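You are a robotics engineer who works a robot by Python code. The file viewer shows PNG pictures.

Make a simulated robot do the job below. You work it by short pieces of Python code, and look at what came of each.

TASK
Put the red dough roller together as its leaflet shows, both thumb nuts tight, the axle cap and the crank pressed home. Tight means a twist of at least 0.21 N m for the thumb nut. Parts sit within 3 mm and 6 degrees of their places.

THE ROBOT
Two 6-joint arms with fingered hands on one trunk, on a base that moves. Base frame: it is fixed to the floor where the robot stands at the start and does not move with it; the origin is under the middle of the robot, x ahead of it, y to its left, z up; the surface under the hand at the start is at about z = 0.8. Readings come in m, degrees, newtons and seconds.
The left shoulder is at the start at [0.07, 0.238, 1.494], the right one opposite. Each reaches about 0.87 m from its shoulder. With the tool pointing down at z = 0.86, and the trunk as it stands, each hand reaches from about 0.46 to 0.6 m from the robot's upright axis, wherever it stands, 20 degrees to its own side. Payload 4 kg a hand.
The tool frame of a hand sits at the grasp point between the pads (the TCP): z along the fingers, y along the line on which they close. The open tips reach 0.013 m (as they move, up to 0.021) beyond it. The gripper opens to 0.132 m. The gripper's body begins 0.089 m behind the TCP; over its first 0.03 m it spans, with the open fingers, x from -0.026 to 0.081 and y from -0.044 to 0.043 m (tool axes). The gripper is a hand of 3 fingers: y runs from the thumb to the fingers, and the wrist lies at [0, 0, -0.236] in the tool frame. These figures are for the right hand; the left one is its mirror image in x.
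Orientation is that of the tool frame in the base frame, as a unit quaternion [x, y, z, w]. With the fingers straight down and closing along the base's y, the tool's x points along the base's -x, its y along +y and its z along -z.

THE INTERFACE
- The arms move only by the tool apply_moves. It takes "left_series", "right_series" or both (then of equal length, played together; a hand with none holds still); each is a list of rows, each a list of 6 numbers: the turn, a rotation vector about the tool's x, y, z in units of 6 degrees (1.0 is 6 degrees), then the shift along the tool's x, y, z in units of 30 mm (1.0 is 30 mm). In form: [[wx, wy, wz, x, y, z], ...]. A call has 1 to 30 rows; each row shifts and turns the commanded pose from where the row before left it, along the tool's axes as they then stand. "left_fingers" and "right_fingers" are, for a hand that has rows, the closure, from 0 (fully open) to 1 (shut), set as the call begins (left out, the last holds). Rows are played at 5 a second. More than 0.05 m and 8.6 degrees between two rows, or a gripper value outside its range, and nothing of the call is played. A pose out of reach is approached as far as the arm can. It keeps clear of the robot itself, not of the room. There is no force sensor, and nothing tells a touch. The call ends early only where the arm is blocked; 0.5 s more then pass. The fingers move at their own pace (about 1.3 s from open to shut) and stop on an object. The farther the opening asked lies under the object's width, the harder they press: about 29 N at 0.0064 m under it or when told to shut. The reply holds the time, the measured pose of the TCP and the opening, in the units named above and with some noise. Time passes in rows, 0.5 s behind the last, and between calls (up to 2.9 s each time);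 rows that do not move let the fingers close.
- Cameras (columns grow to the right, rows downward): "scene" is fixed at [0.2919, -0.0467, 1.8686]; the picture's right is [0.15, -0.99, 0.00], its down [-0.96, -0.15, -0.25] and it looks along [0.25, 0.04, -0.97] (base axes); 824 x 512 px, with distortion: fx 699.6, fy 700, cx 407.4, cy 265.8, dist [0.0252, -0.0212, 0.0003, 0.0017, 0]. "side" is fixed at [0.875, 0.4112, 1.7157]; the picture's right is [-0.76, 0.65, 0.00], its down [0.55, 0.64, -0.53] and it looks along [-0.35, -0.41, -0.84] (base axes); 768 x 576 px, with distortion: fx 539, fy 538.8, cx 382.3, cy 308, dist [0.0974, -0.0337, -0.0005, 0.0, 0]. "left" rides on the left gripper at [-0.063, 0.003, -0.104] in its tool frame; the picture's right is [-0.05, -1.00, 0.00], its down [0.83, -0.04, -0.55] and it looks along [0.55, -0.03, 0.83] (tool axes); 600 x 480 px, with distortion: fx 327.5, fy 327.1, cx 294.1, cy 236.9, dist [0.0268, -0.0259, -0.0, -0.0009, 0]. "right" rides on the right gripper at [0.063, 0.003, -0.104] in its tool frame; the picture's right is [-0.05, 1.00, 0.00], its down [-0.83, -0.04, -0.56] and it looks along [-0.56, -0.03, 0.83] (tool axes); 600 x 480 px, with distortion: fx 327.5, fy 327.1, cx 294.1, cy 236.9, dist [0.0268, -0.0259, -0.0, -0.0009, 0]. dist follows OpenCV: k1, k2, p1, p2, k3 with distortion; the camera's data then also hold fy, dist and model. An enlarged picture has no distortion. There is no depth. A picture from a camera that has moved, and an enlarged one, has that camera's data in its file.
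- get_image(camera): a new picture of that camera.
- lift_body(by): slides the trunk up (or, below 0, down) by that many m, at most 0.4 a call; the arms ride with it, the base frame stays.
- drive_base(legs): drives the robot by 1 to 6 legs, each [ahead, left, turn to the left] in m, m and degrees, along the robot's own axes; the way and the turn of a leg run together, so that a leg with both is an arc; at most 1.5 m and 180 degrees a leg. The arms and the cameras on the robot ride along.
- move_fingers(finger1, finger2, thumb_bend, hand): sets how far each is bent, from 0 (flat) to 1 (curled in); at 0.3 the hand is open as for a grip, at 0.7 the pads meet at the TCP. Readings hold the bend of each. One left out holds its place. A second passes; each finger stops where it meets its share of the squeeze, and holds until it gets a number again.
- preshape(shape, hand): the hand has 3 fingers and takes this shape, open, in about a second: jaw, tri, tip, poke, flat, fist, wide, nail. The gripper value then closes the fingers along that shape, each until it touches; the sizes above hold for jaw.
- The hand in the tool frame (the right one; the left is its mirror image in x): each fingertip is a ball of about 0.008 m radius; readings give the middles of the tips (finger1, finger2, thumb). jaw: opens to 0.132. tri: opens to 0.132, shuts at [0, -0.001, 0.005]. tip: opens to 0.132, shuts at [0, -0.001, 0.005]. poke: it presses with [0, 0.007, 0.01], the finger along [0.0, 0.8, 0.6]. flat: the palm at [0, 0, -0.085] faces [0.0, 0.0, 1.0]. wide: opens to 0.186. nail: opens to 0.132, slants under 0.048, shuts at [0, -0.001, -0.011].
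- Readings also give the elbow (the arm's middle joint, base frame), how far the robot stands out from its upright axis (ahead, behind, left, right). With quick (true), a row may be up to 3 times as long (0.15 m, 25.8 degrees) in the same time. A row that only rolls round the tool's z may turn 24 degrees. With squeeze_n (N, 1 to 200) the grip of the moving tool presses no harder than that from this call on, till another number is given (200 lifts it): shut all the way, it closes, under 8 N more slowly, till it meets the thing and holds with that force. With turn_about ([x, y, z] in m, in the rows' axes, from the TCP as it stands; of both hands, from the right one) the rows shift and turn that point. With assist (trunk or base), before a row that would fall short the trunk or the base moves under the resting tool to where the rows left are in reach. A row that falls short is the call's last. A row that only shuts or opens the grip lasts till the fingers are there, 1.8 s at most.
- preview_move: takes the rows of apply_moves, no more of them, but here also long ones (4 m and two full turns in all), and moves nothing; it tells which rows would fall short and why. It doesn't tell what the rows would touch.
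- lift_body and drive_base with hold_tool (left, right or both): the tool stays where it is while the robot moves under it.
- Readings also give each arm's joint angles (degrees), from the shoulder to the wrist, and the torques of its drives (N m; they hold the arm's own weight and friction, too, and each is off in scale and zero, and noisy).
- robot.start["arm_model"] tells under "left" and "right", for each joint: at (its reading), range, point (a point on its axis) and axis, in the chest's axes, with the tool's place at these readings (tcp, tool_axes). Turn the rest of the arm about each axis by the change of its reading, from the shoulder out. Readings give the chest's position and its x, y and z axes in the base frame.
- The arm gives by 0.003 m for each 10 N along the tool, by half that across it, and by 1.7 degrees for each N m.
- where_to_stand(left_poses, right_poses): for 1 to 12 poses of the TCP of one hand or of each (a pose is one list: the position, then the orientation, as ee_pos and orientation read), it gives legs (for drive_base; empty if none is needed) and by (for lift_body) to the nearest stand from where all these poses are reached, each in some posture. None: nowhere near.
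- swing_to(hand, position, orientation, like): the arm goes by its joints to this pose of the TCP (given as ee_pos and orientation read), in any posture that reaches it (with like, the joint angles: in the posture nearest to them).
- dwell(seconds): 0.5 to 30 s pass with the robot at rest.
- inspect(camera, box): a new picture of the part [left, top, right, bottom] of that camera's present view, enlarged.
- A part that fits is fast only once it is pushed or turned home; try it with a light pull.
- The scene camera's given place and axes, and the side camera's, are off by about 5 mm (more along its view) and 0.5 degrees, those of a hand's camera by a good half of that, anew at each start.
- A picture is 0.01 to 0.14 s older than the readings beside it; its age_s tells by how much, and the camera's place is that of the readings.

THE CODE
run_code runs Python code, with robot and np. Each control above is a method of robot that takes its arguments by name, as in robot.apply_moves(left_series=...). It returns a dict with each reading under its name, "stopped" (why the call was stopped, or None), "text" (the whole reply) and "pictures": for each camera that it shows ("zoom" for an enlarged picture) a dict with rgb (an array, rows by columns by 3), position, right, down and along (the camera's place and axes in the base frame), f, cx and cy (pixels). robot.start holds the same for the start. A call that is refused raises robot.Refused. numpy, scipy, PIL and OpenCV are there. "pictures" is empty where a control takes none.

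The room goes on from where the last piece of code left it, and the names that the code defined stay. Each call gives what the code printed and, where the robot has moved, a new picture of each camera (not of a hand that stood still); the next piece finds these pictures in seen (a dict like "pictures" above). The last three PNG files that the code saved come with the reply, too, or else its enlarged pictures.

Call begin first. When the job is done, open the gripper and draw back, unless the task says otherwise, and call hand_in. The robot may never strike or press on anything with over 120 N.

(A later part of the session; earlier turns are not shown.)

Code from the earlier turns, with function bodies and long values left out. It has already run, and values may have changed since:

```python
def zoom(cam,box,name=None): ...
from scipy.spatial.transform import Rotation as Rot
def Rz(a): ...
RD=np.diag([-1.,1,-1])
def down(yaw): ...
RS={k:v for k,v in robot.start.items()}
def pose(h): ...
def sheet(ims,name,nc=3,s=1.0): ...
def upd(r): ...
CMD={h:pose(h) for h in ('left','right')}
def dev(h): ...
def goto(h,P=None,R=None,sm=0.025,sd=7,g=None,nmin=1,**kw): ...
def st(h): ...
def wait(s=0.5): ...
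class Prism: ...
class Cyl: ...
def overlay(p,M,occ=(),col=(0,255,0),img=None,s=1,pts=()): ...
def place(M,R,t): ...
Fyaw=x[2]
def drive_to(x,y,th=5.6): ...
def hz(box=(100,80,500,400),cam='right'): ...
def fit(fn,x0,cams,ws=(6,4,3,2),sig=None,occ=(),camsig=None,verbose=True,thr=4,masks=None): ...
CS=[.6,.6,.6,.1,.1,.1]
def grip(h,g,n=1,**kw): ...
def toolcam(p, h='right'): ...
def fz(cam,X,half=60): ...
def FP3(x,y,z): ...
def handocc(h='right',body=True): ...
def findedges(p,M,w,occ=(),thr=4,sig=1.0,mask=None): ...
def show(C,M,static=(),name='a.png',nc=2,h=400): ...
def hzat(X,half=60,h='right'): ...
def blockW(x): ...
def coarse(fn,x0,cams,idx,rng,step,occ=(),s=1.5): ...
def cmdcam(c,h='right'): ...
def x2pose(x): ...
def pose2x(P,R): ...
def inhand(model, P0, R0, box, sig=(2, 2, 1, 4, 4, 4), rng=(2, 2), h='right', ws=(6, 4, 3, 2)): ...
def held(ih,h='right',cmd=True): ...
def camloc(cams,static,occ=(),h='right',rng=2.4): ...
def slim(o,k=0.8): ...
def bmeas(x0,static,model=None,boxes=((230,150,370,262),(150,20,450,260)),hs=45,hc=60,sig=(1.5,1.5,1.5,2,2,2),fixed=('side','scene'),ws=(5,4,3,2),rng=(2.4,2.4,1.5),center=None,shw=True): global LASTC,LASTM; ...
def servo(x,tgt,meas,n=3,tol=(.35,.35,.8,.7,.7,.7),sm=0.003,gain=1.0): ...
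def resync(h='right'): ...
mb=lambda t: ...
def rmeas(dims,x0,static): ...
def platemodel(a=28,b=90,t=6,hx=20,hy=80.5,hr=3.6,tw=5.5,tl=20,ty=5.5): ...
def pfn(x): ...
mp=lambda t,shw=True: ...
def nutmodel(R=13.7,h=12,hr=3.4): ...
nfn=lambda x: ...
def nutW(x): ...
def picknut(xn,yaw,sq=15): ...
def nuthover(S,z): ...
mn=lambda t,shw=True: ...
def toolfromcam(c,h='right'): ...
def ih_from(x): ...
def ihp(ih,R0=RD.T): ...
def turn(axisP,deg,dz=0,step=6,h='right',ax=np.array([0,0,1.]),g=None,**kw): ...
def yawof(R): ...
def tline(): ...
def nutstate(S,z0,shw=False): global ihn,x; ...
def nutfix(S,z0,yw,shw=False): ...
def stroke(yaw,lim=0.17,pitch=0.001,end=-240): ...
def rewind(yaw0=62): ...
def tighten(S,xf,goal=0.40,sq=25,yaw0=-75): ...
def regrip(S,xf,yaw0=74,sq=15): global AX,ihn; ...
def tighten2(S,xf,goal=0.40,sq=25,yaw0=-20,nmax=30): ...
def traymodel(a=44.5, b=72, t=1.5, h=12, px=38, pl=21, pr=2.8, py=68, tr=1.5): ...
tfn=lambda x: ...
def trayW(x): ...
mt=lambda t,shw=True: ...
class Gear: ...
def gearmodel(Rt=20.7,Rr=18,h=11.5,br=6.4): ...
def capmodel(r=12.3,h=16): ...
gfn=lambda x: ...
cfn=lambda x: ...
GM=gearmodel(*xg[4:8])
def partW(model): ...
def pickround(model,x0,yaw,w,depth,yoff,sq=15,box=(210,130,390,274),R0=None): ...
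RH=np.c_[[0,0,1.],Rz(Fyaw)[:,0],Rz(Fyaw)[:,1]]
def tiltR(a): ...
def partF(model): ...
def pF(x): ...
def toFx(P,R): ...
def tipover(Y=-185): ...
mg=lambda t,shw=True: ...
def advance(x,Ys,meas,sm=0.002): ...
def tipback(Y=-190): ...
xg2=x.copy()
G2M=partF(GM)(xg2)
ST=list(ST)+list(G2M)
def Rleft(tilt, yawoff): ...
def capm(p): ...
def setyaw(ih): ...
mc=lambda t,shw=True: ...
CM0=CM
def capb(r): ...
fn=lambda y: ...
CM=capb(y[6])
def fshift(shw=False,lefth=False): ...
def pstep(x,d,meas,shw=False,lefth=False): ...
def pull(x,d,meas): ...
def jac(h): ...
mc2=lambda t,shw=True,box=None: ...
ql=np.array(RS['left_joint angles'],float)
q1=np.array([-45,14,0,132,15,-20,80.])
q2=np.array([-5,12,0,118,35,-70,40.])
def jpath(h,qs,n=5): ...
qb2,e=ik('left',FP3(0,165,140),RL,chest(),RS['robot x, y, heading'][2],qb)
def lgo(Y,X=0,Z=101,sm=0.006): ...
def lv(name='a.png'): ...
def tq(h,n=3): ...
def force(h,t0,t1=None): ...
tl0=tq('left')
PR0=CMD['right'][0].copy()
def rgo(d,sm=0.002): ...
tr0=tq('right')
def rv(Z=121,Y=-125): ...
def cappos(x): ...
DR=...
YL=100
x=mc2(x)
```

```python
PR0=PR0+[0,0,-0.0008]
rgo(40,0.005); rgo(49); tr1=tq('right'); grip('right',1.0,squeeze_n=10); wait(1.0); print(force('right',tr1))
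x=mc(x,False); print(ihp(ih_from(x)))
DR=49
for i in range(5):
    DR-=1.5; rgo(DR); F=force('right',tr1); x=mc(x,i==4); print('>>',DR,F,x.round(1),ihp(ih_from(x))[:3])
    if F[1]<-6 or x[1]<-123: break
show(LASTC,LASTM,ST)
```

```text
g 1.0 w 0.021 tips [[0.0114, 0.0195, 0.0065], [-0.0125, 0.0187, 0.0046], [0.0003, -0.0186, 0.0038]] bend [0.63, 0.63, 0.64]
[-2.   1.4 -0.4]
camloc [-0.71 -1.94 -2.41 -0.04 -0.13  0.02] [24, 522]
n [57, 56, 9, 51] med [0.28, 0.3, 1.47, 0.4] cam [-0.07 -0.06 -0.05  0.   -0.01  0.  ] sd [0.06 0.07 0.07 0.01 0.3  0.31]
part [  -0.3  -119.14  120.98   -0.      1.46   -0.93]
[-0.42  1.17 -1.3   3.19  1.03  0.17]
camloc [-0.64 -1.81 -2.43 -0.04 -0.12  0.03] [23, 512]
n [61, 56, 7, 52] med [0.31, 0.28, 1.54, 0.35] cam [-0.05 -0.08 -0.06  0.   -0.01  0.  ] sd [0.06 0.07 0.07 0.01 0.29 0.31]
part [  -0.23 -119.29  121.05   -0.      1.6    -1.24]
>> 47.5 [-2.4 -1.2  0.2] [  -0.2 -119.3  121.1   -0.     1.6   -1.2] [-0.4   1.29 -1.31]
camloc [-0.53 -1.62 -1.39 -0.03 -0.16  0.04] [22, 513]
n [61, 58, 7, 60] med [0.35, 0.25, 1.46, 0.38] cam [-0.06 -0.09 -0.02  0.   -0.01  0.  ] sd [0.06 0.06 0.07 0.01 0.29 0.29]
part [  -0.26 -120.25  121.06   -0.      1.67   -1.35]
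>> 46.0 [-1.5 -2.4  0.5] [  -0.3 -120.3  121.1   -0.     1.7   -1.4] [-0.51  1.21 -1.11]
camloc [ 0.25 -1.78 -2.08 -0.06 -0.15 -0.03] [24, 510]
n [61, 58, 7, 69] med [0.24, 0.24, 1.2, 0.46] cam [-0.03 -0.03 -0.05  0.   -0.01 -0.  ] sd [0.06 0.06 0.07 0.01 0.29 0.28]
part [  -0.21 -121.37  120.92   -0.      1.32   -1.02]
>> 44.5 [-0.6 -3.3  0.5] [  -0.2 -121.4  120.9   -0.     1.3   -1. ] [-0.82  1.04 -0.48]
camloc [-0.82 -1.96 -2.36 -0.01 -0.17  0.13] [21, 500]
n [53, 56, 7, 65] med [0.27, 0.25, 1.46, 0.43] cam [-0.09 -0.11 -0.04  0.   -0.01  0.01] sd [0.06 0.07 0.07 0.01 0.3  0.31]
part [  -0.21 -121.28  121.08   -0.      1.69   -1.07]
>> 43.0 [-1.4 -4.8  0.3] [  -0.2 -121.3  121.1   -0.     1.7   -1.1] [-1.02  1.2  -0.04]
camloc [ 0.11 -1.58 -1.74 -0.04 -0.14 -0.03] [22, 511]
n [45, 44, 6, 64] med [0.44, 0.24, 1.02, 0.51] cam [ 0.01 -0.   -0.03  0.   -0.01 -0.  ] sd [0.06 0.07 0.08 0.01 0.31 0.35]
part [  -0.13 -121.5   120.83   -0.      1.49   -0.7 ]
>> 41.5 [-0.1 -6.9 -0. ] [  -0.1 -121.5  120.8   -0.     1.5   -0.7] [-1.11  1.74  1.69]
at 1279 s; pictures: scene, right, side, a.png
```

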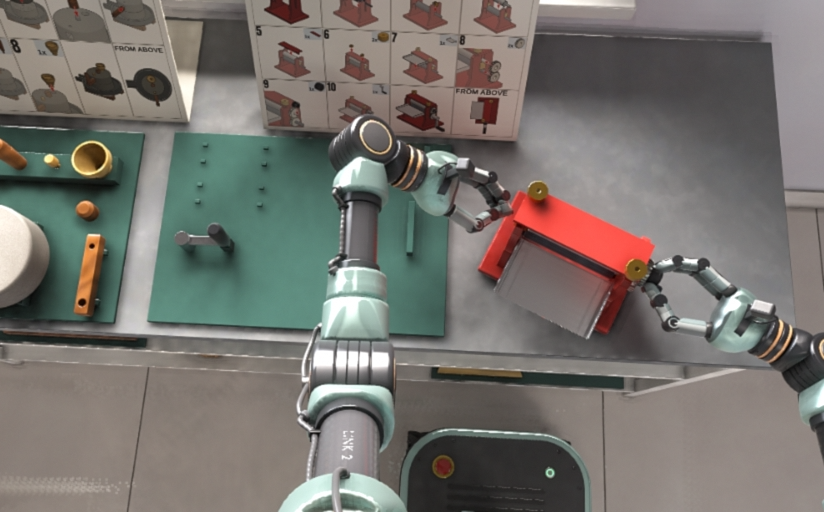

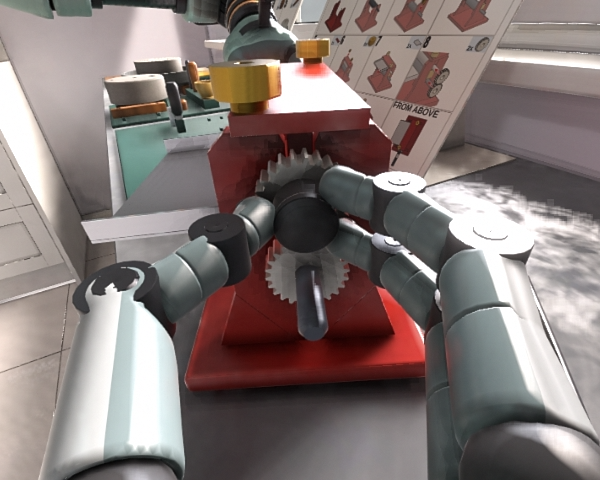

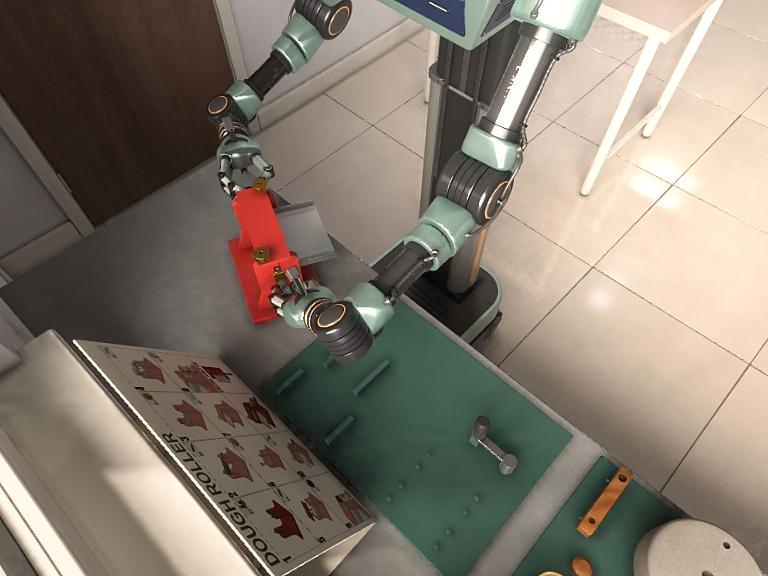

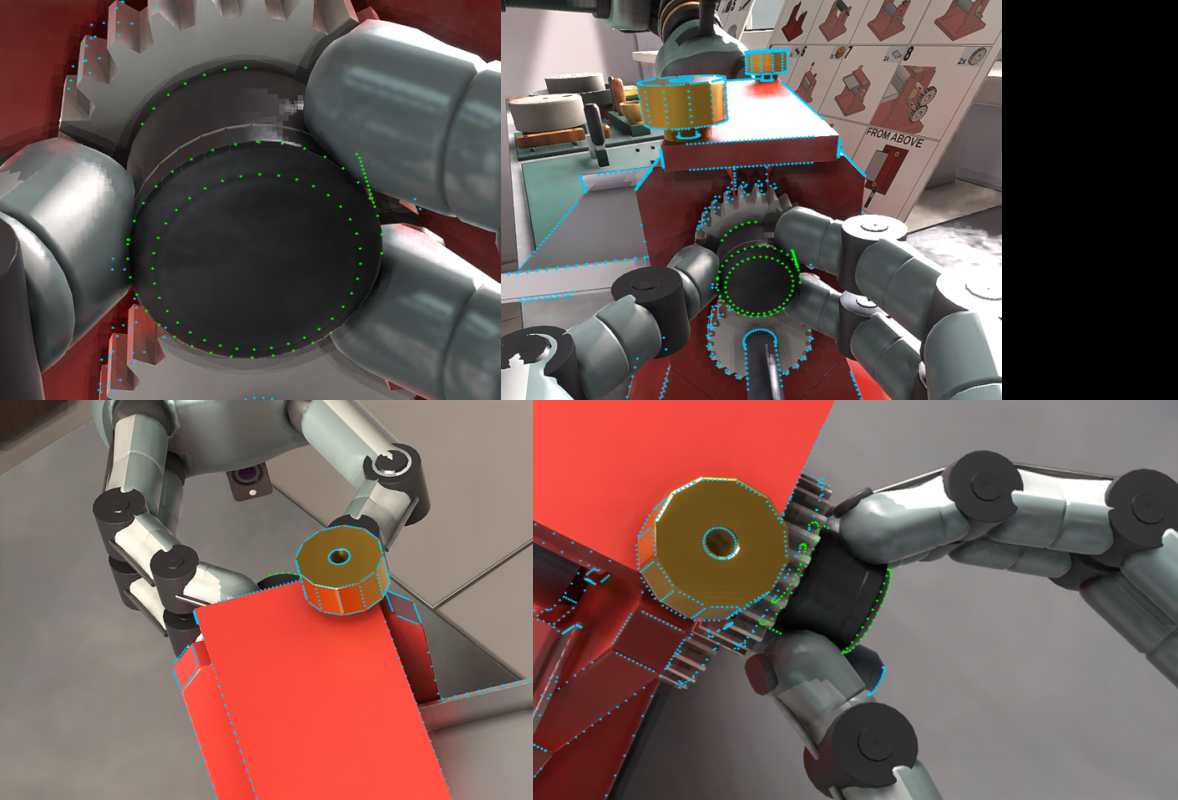

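```python
for i in range(7):
    DR+=1.0 if i else 2.0; rgo(DR); wait(); x=mc(x,False); print('>>',DR,x.round(1))
    if x[1]>-120.6: break
grip('right',0.72); wait(0.6); rgo(5,0.005); wait(); x=mc2(x); xcap=x.copy()
xg=bmeas(xg2,[m for m in ST if not any(m is g for g in G2M)]+partF(CM)(xcap),GM,boxes=((200,80,400,240),(100,0,500,320)),hs=50,hc=50,sig=(1.5,1.5,1.5,4,3,3),rng=(2,3,2))
```

```text
camloc [-1.65 -2.51 -1.25  0.   -0.18  0.03] [28, 505]
n [44, 46, 6, 63] med [0.36, 0.33, 1.32, 0.41] cam [-0.05 -0.13 -0.    0.   -0.01  0.  ] sd [0.06 0.07 0.08 0.01 0.32 0.37]
part [  -0.02 -121.34  120.9    -0.      1.91   -0.96]
>> 43.5 [  -0.  -121.3  120.9   -0.     1.9   -1. ]
camloc [-1.59 -2.29 -1.24  0.   -0.19  0.04] [25, 510]
n [48, 48, 6, 62] med [0.38, 0.37, 1.53, 0.46] cam [-0.05 -0.13 -0.02  0.   -0.01  0.  ] sd [0.06 0.07 0.07 0.01 0.31 0.36]
part [  -0.04 -121.29  121.02   -0.      2.01   -0.98]
>> 44.5 [  -0.  -121.3  121.    -0.     2.    -1. ]
camloc [ 1.19 -1.83 -2.62 -0.04 -0.16  0.05] [30, 513]
n [45, 48, 6, 59] med [0.35, 0.35, 1.29, 0.5] cam [-0.03 -0.11 -0.08  0.   -0.01  0.  ] sd [0.06 0.07 0.08 0.01 0.31 0.37]
part [   0.42 -121.07  121.     -0.      1.88   -1.08]
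>> 45.5 [   0.4 -121.1  121.    -0.     1.9   -1.1]
camloc [ 1.14 -1.84 -2.62 -0.03 -0.17  0.04] [33, 516]
n [44, 46, 6, 60] med [0.36, 0.36, 1.31, 0.44] cam [-0.04 -0.12 -0.09  0.   -0.01  0.  ] sd [0.06 0.07 0.08 0.01 0.31 0.37]
part [   0.43 -121.02  121.01   -0.      1.88   -1.12]
>> 46.5 [   0.4 -121.   121.    -0.     1.9   -1.1]
camloc [-0.13 -1.57 -2.65  0.01 -0.13  0.02] [23, 516]
n [47, 49, 5, 51] med [0.45, 0.43, 1.22, 0.42] cam [-0.06 -0.08 -0.09  0.   -0.01  0.  ] sd [0.06 0.07 0.08 0.01 0.33 0.41]
part [   0.42 -119.75  121.18   -0.      1.9    -1.28]
>> 47.5 [   0.4 -119.7  121.2   -0.     1.9   -1.3]
g 0.72 w 0.0381 tips [[0.0122, 0.0268, 0.0042], [-0.012, 0.0254, 0.0046], [0.0005, -0.0273, 0.0036]] bend [0.59, 0.59, 0.59]
camloc [-0.14 -2.52 -1.68 -0.03  0.06  0.16] [138, 717]
n [66, 70, 9, 66] med [0.31, 0.25, 0.91, 0.46] cam [-0.07 -0.12 -0.09  0.   -0.    0.01] sd [0.06 0.08 0.08 0.01 0.42 0.33]
part [   0.39 -119.63  120.9    -0.      1.55   -1.35]
camloc [-0.57 -3.18 -1.67 -0.05 -0.01  0.16] [290, 649]
n [126, 132, 0, 59] med [0.29, 0.26, None, 0.31] cam [ 0.   -0.04  0.   -0.    0.    0.01] sd [0.05 0.1  0.08 0.16 0.4  0.25]
part [   0.06 -103.07  120.97    8.93   -0.79   -0.1 ]
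at 1288 s; pictures: scene, right, side, a.png
```

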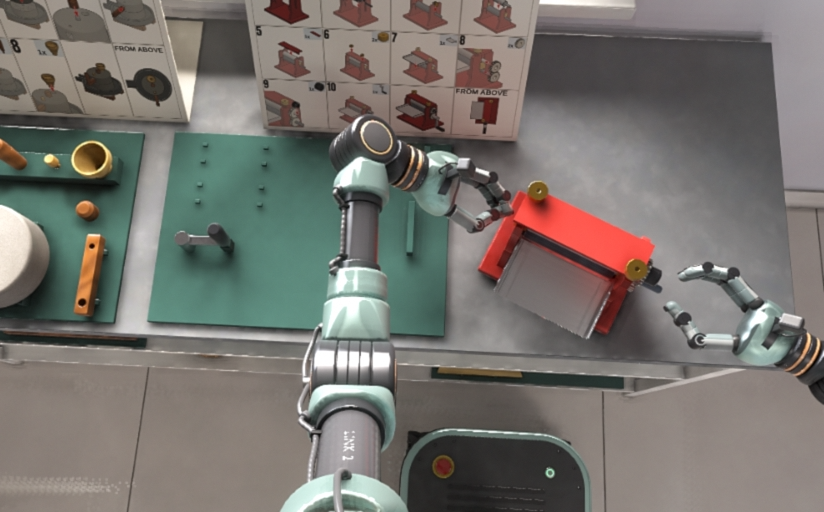

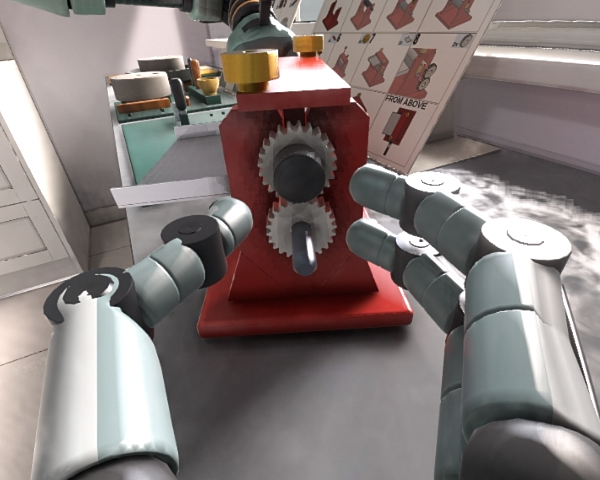

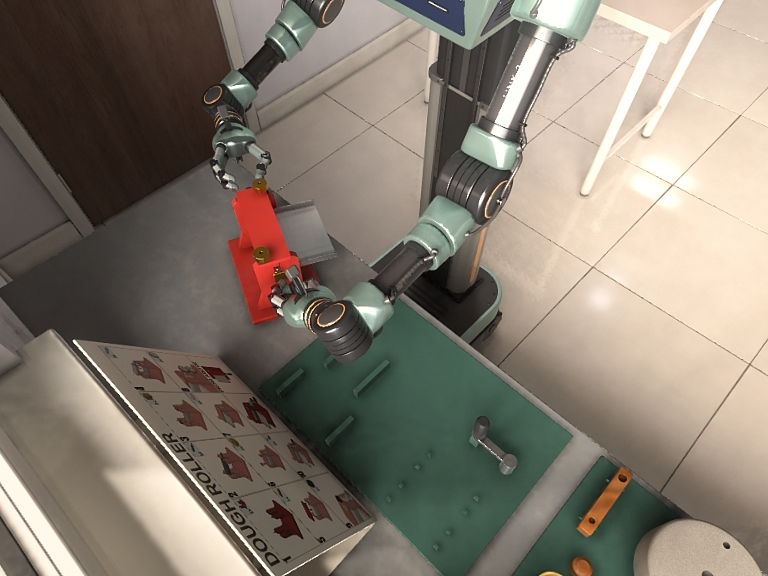

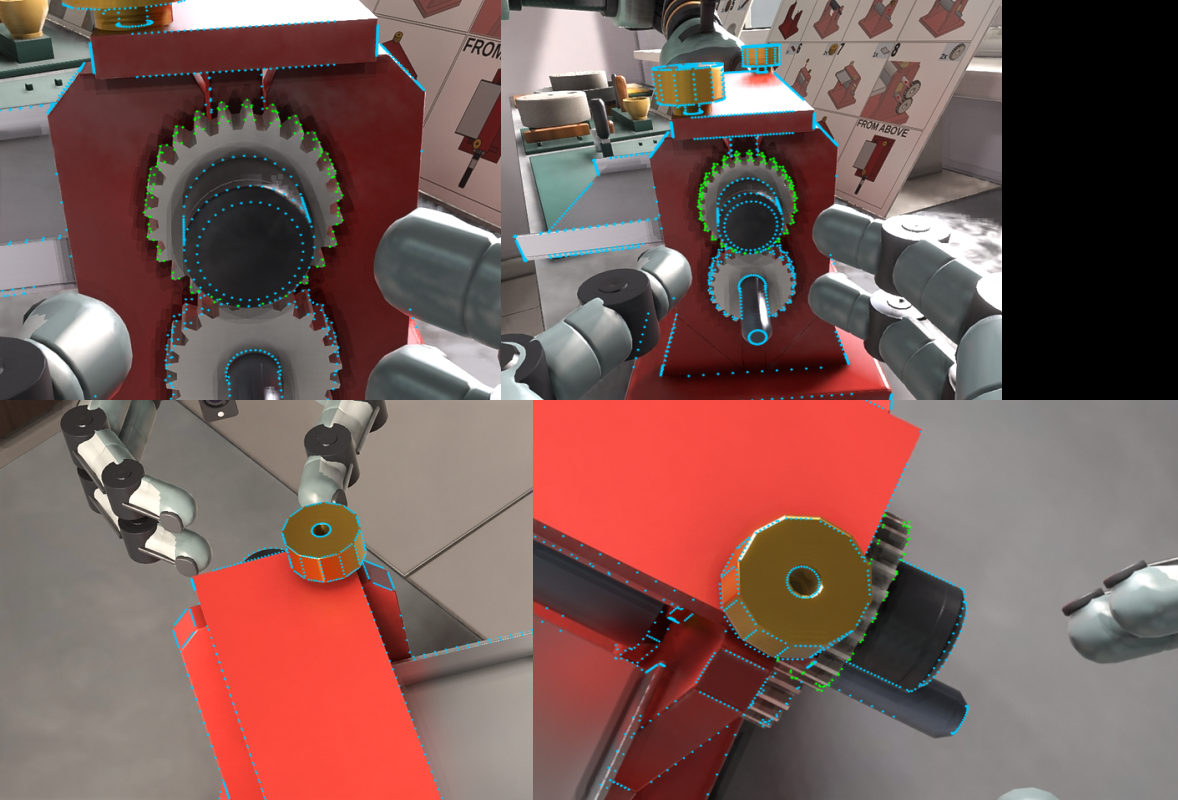

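```python
ST=[m for m in ST if not any(m is g for g in G2M)]; G2M=partF(GM)(xg); CPM=partF(CM0)(xcap); ST=ST+list(G2M)+list(CPM)
lgo(150,Z=125,sm=0.01); qn=np.array(RS['left_joint angles'],float)
jpath('left',[qn,qb2],1); jpath('left',[qb2,q2,q1,ql],3); st('left')
goto('right',FP3(0,-190,135),RH,sm=0.01)
r=upd(robot.drive_base(legs=[[-0.075,0,0]],hold_tool='right')); print(RS['robot x, y, heading'],r['stopped']); wait(); resync(); resync('left')
tipback(); goto('right',[0.52,-0.49,1.03],down(-60),sm=0.02); goto('right',[0.52,-0.47,1.03],down(-5),sm=0.02); st('right')
```

```text
left P [0.248  0.0211 0.8059] eul [-2.9  0.4 -0.5] dev [ 0.2 -2.2 -0.1] [ 0.2  -0.03 -0.03] w 0.0001 q [-51.4, 13.7, 0.0, 130.2, 9.2, -78.6, 90.3] tq [-4.17, 1.06, 0.74, 6.09, 0.01, -0.02, -0.03]
[0.0553, -0.2706, 5.8] None
chest [0.0583, -0.2686, 1.4856]
right P [ 0.5186 -0.4715  1.0294] eul [-4.9  0.2 -0.1] dev [-1.4 -1.5 -0.6] [-0.1   0.23  0.07] w 0.0381 q [6.6, 2.3, 0.0, 106.4, 2.3, -113.1, -78.7] tq [7.08, 2.35, -0.05, 3.65, 0.18, 0.14, -0.04]
at 1318 s; pictures: scene, right, left, side
```

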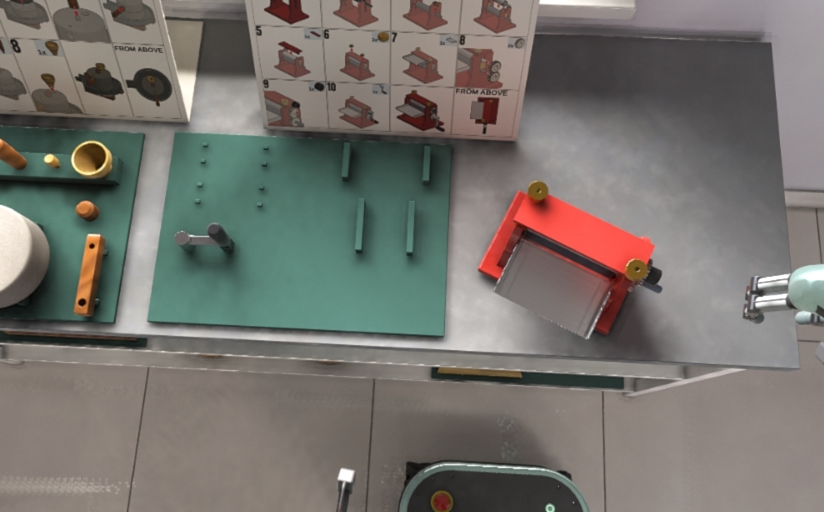

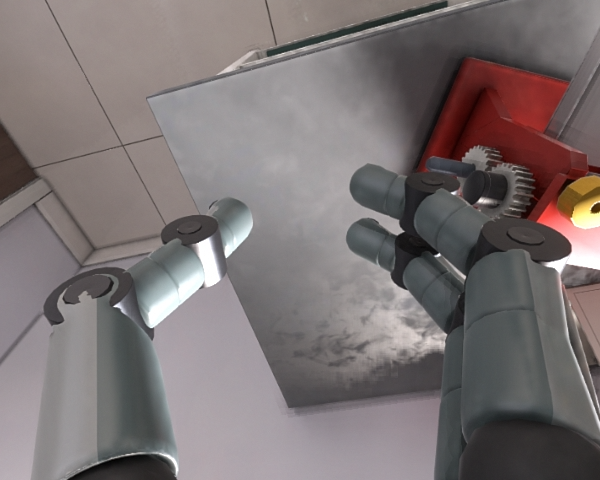

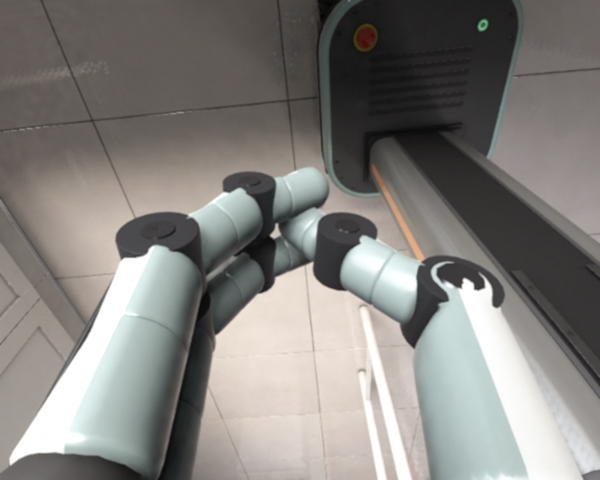

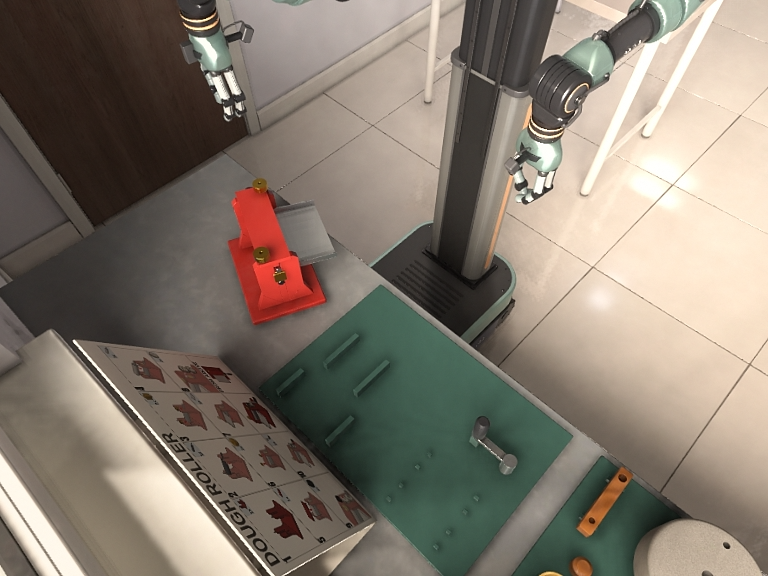

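```python
goto('right',[0.52,-0.47,1.03],down(-84.2),sm=0.02)
drive_to(0.04,0.545); wait(); resync(); st('right')
HB=np.array([0.5487,0.3436,0.844]); Xk=np.array([0.552,0.312,0.85])
kc=[]
for P in ([0.548,0.335,0.96],[0.535,0.36,0.93],[0.575,0.355,0.93]):
    goto('right',P,down(-84.2),sm=0.015); wait(); c=cmdcam(hz(hzat(Xk,125)),'right'); c['occ']=handocc('right',False); kc.append(c)
sheet([c['rgb'] for c in kc],'a.png',3,1.0)
```

```text
base [0.0409, 0.5532, 5.8]
right P [0.5051 0.3471 1.0306] eul [-83.8   0.    0. ] dev [-0.4 -0.2  0.1] [0. 0. 0.] w 0.0381 q [6.5, 2.3, 0.0, 106.5, 2.5, -113.0, 0.3] tq [6.66, 1.47, 0.31, 4.31, 0.1, 0.12, -0.04]
at 1334 s; pictures: scene, right, left, side, a.png
```

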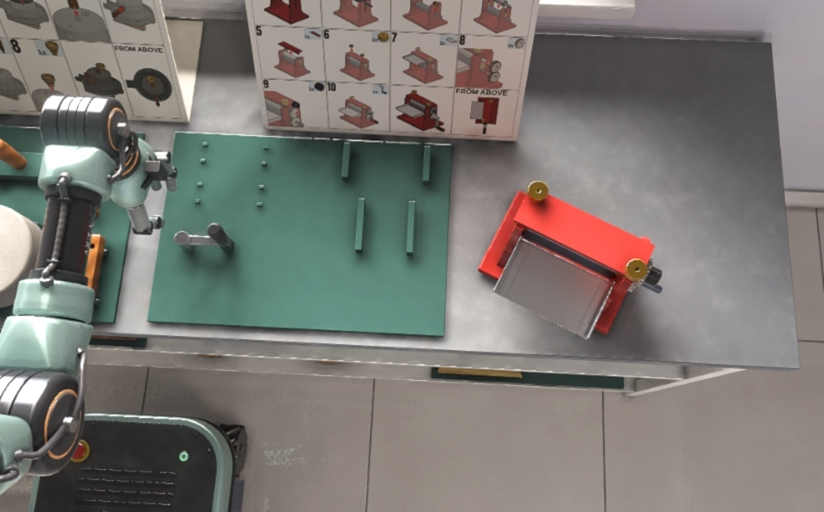

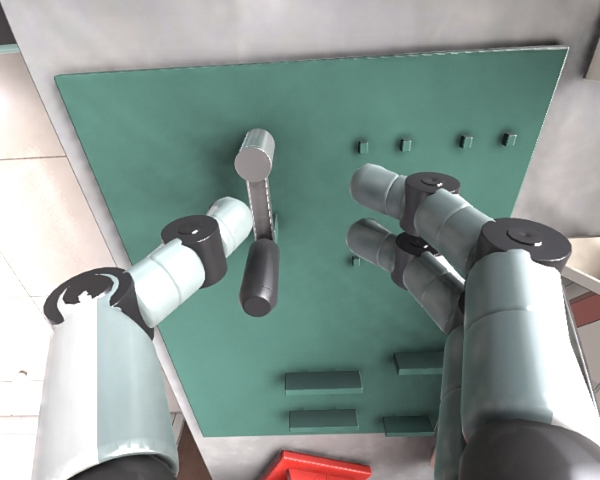

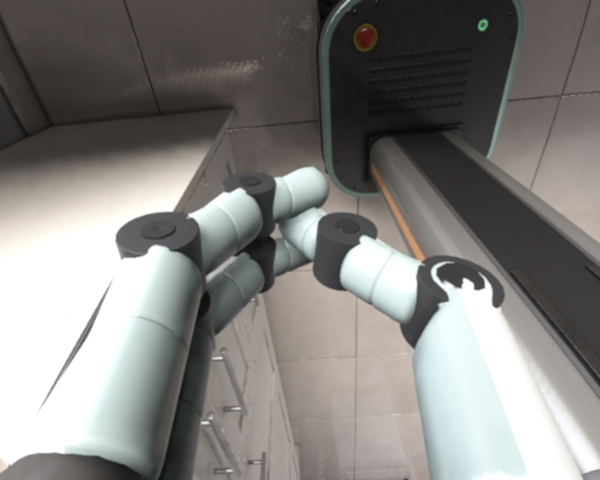

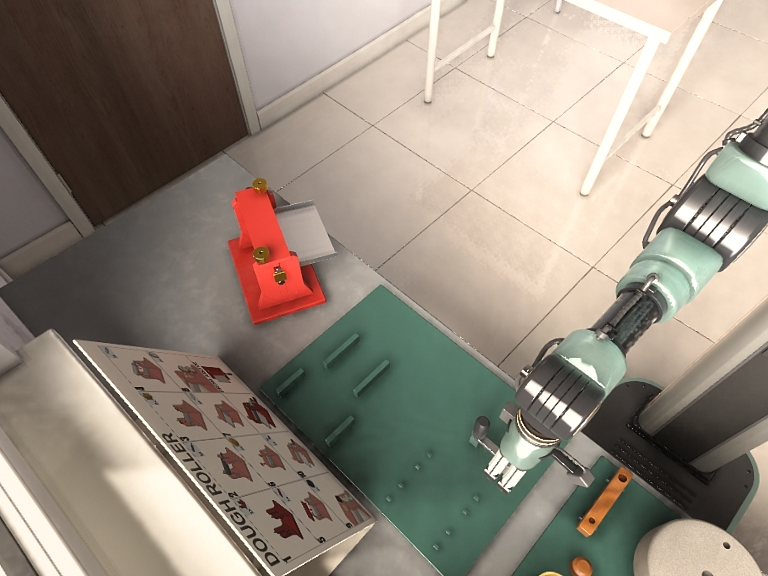

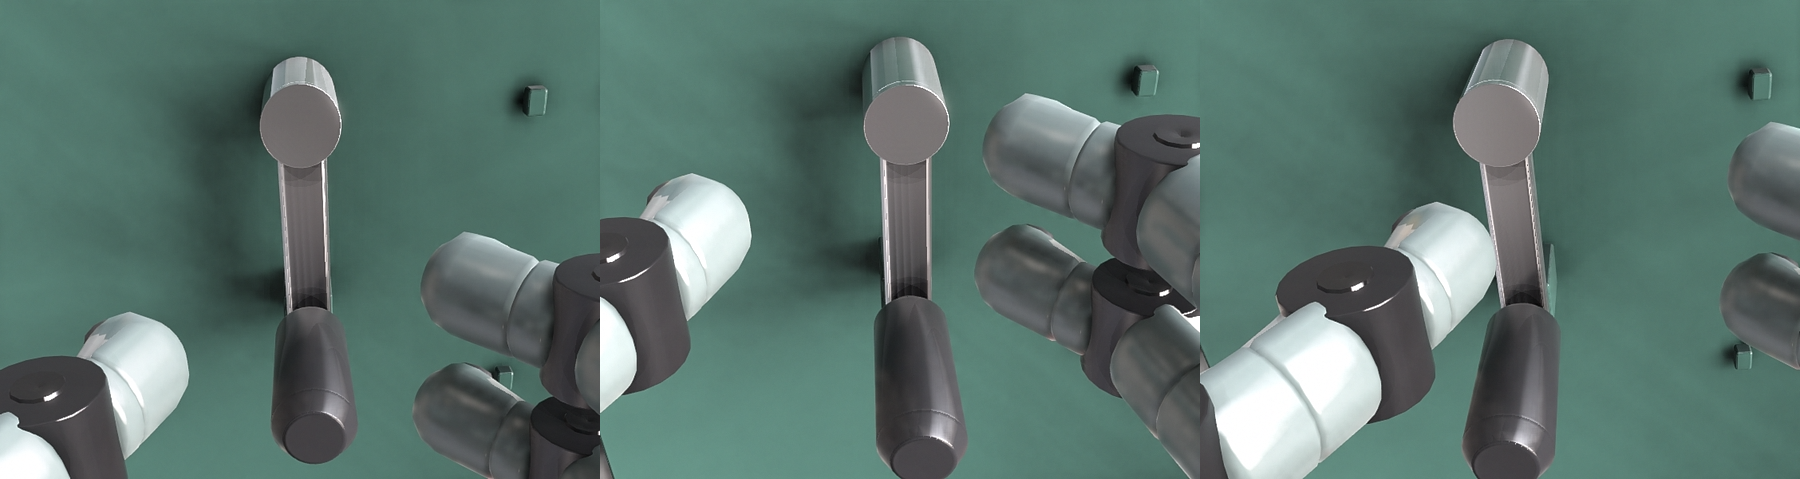

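```python
def crankm(p):
    rh,hh,aw,az,at,L,rg,z0,z1,zt,rt=np.array(p)/1000
    return [Cyl([0,0,0],[0,0,-hh],rh,nr=30,ns=10),
            Prism([[0.009,-aw,az-at],[L,-aw,az-at],[L,aw,az-at],[0.009,aw,az-at]],[0,0,at],ns=10),
            Cyl([L,0,z0],[L,0,z1],rg,rims=(0,),nr=24,ns=10),Cyl([L,0,zt],[L,0,z1],rt,rims=(0,),sil=False,nr=24)]
p0=[10.9,38,7,-3,5,63.5,10.5,-2,45,54,6.8]
fn=lambda y: place(crankm(y[4:]),Rz(y[3]),y[:3]/1000)
y0=np.r_[548.7,343.6,844,-84.2,p0]
y1=coarse(fn,y0,kc,(0,1),(4,4),(.2,.2));print(y1[:4])
sg=[1,1,.7,1,.7,1,1,2,1,1,1.5,2,2,1,1]
y,M,C=fit(fn,y1,kc,ws=(8,6,4,3,2),sig=sg,camsig=CS);print(y.round(2))
sheet([overlay(c,M) for c in C],'a.png',3,1.0)
```

```text
[548.3 344.  844.  -84.2]
n [159, 142, 126] med [0.29, 0.24, 0.25]
[548.1  343.88 844.23 -84.08  10.95  38.74   6.91  -6.14   5.2   64.06  11.04   0.31  45.    54.22   7.83]
at 1334 s; pictures: a.png
```

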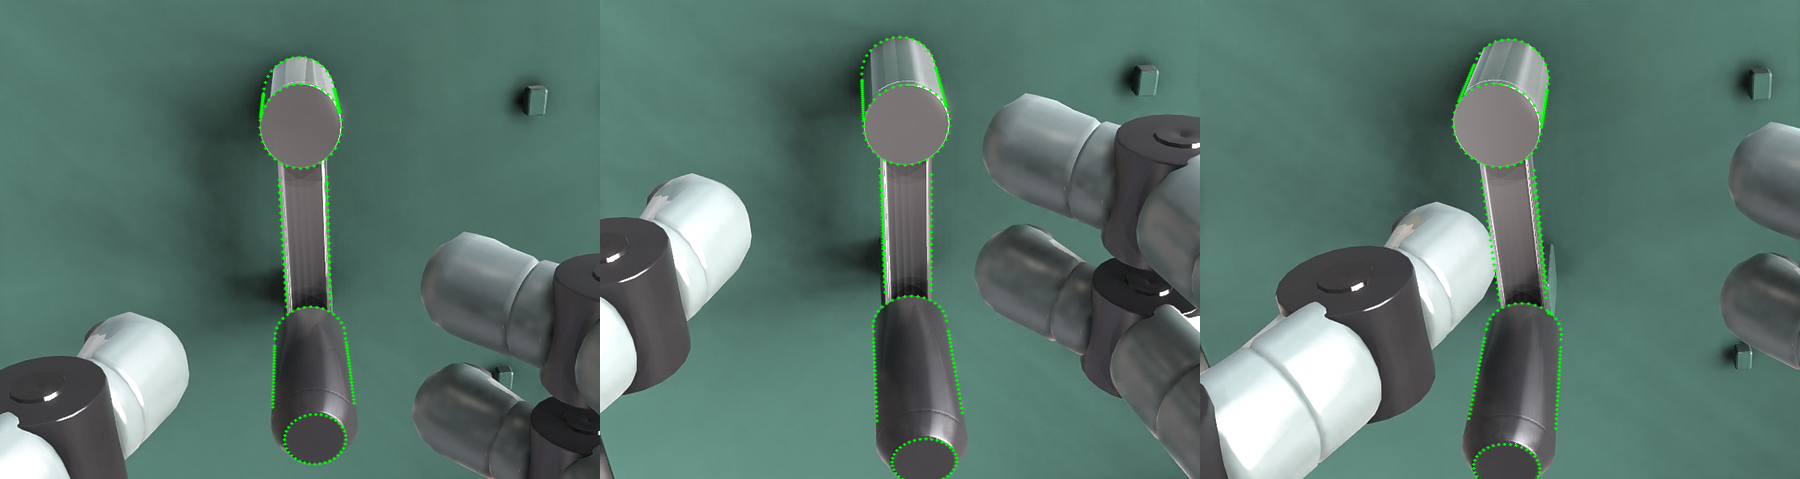

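```python
c=fz('scene',Xk,50); c['occ']=[]
ya=coarse(fn,y,[c],(0,1),(3,3),(.2,.2)); yb,M,C=fit(fn,ya,[c],ws=(6,4,3,2),sig=[1,1,.5,.5,.1,.2,.3,3,2,.2,.2,2,2,.3,.3]);print(yb.round(2))
sheet([overlay(C[0],M),c['rgb']],'b.png',2,1.0)
KP=y[4:].copy(); xk=np.r_[y[:4],0,0]
```

```text
n [134] med [0.25]
[548.77 342.22 844.23 -83.88  11.02  38.75   6.86  -6.9    1.17  64.03  11.07   0.51  45.    54.28   7.48]
at 1334 s; pictures: b.png
```

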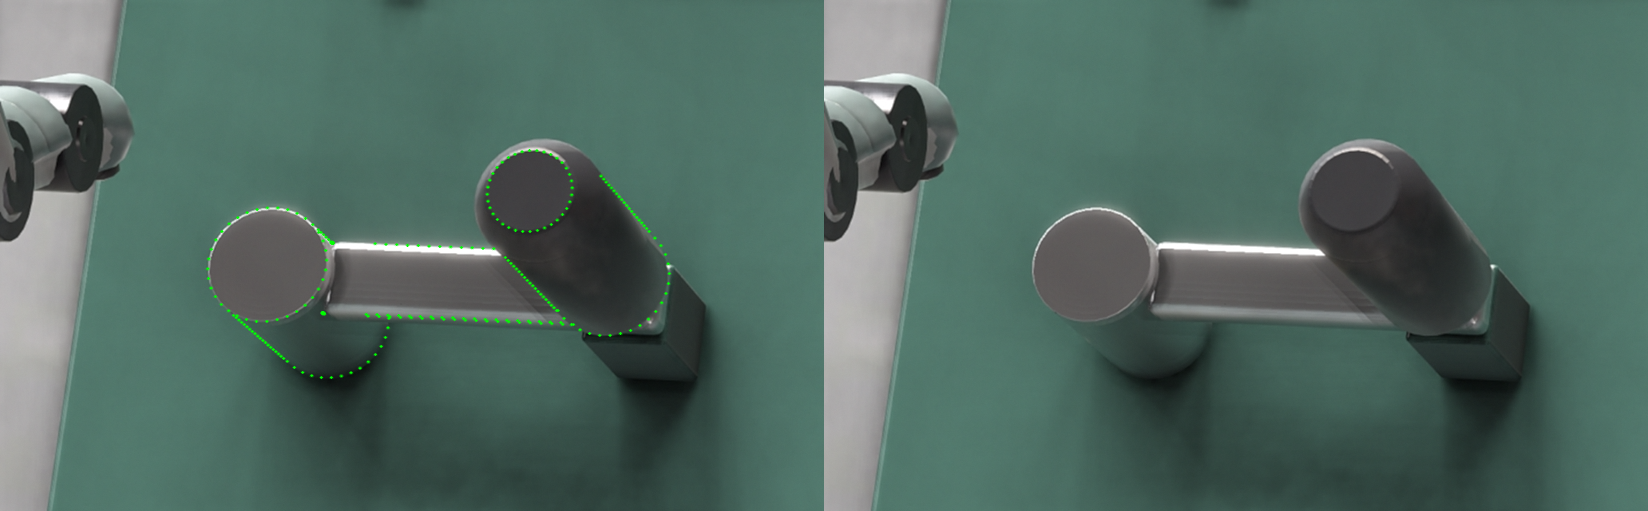

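```python
KP[4]=7.0; KM=crankm(KP); KB=(140,150,480,422)
goto('right',[0.5487,0.3436,0.93],down(-84.1),sm=0.015)
ih=pickround(KM,xk,-84.1,0.034,0.019,0.0021,sq=25,box=KB); print(ihp(ih))
```

```text
g 0.742 w 0.0331 [[0.012, 0.0253, 0.0053], [-0.0125, 0.0246, 0.0059], [0.0002, -0.0261, 0.004]]
right P [0.548  0.3443 0.8502] eul [-83.8  -0.    0.2] dev [ 1.5 -0.   0.2] [ 0.01 -0.16  0.26] w 0.0328 q [14.0, 2.0, 0.0, 63.9, 2.0, -77.6, -1.4] tq [7.57, 1.37, 0.73, 3.84, 0.1, 0.15, -0.07]
n [72] med [0.32]
[-1.8197 -0.8251 -0.3205 -0.014   0.0001 -0.0002]
right P [0.544  0.3447 0.8301] eul [-83.8  -0.    0.2] dev [-0.7  1.2  0.4] [ 0.01 -0.16  0.26] w 0.0328 q [15.2, 2.0, 0.0, 58.4, 2.0, -73.3, -1.5] tq [7.69, 1.95, 0.25, 3.55, 0.1, 0.09, -0.07]
g 1.0 w 0.0121 tips [[0.0122, 0.0128, 0.005], [-0.0118, 0.0129, 0.0054], [0.0005, -0.0151, 0.0042]] bend [0.67, 0.67, 0.66]
right P [0.5458 0.3449 0.8595] eul [-83.8   0.1   0.2] dev [ 1.1  1.4 -0.2] [ 0.09 -0.24  0.26] w 0.012 q [13.0, 2.2, 0.0, 66.9, 2.3, -79.7, -1.3] tq [8.42, 1.62, 0.31, 4.32, 0.05, 0.11, -0.03]
[[0.0122, 0.0128, 0.005], [-0.0119, 0.0131, 0.0061], [-0.0007, -0.0137, 0.0026]]
n [87] med [0.46]
in hand [ -2.2887   2.5972 -13.9716   2.5076   2.0122  -0.419 ]
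[ -2.29   2.6  -13.97   2.51   2.01  -0.42]
at 1346 s; pictures: scene, right, side, a.png
```

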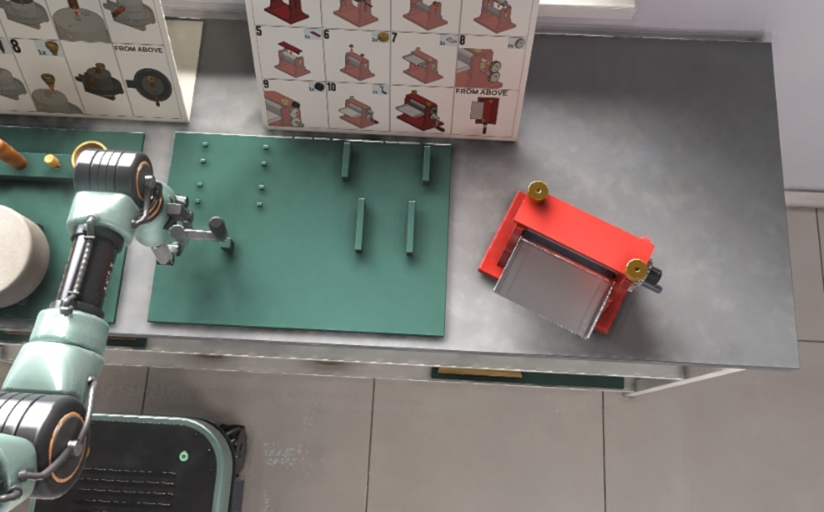

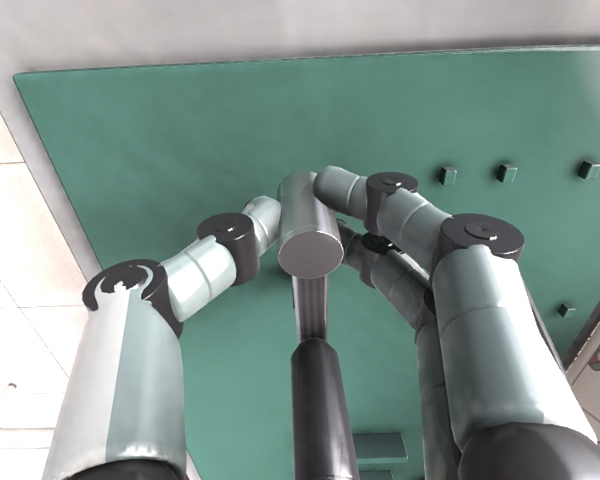

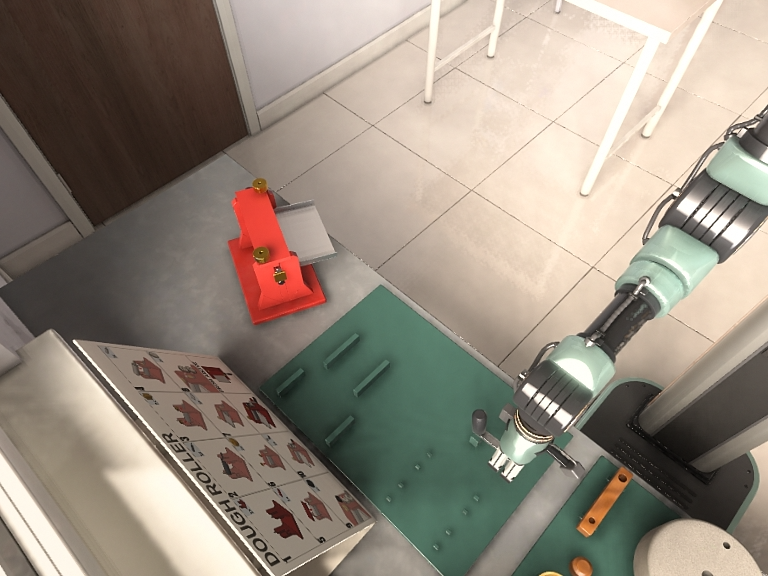

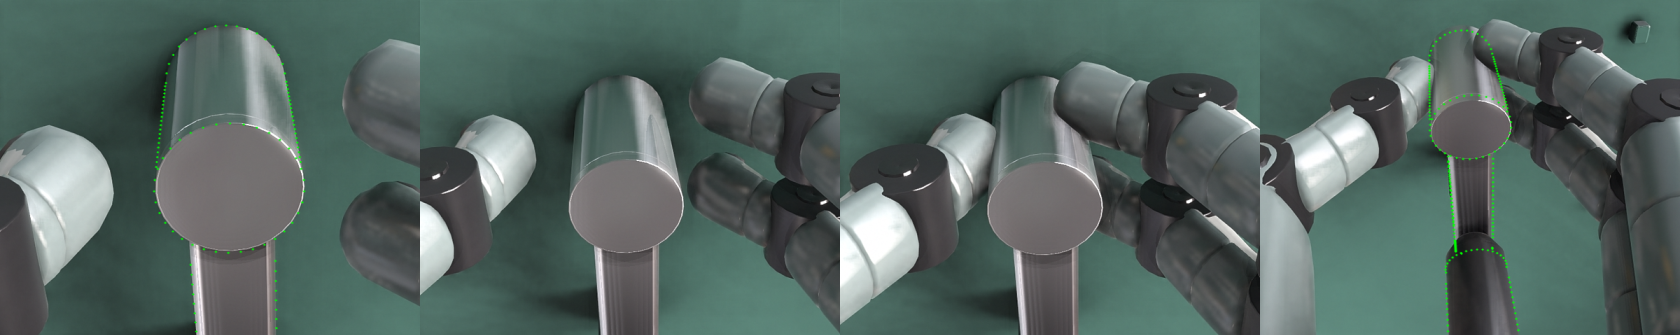

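```python
goto('right',[0.545,0.345,0.93],None,sm=0.008); wait()
RK0=RD.T@Rz(0.0)
def kinhand(x0,rng=(1.5,1.5,3,4,5,3),shw=True):
    P,R=pose('right');cs=[]
    for b in ((220,150,400,294),(130,180,505,480)):
        c=toolcam(zoom('right',b),'right');c['occ']=place(slim(handocc('right',False)),R.T,-R.T@P);cs.append(c)
    fn=lambda x: place(KM,Rot.from_rotvec(np.radians(x[3:6])).as_matrix()@RK0,x[:3]/1000)
    best=None
    for dy in (-4,-2,0,2,4):
        x=np.array(x0,float);x[4]+=dy
        x=coarse(fn,x,cs,(0,1,2),(2,1.5,2),(.25,.25,.5));x=coarse(fn,x,cs,(1,3,5),(1,3,3),(.25,.5,.5))
        x,M,C=fit(fn,x,cs,ws=(6,4,3,2),sig=(2,2,2,4,4,4),verbose=False)
        E=[findedges(c,M,1.5,(),4) for c in C];n=sum(len(e[0]) for e in E);print(dy,x.round(2),n)
        if best is None or n>best[0]: best=(n,x,M,C)
    n,x,M,C=best
    if shw: sheet([overlay(c,M) for c in C],'a.png',2,1.2)
    return x,(x[:3]/1000,Rot.from_rotvec(np.radians(x[3:6])).as_matrix()@RK0)
xi,ih=kinhand([-2.3,2.6,-14,2.5,2,-0.4])
```

```text
-4 [ -3.22   2.67 -12.31   2.93  -0.9   -0.18] 144
-2 [ -2.61   2.7  -13.23   2.77   0.58  -0.15] 142
0 [ -4.18   2.88 -12.64   3.1    6.35   0.03] 154
2 [ -4.04   2.87 -12.83   3.12   6.63   0.02] 158
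4 [ -3.9    2.85 -13.04   3.08   7.06  -0.01] 163
at 1349 s; pictures: scene, right, side, a.png
```

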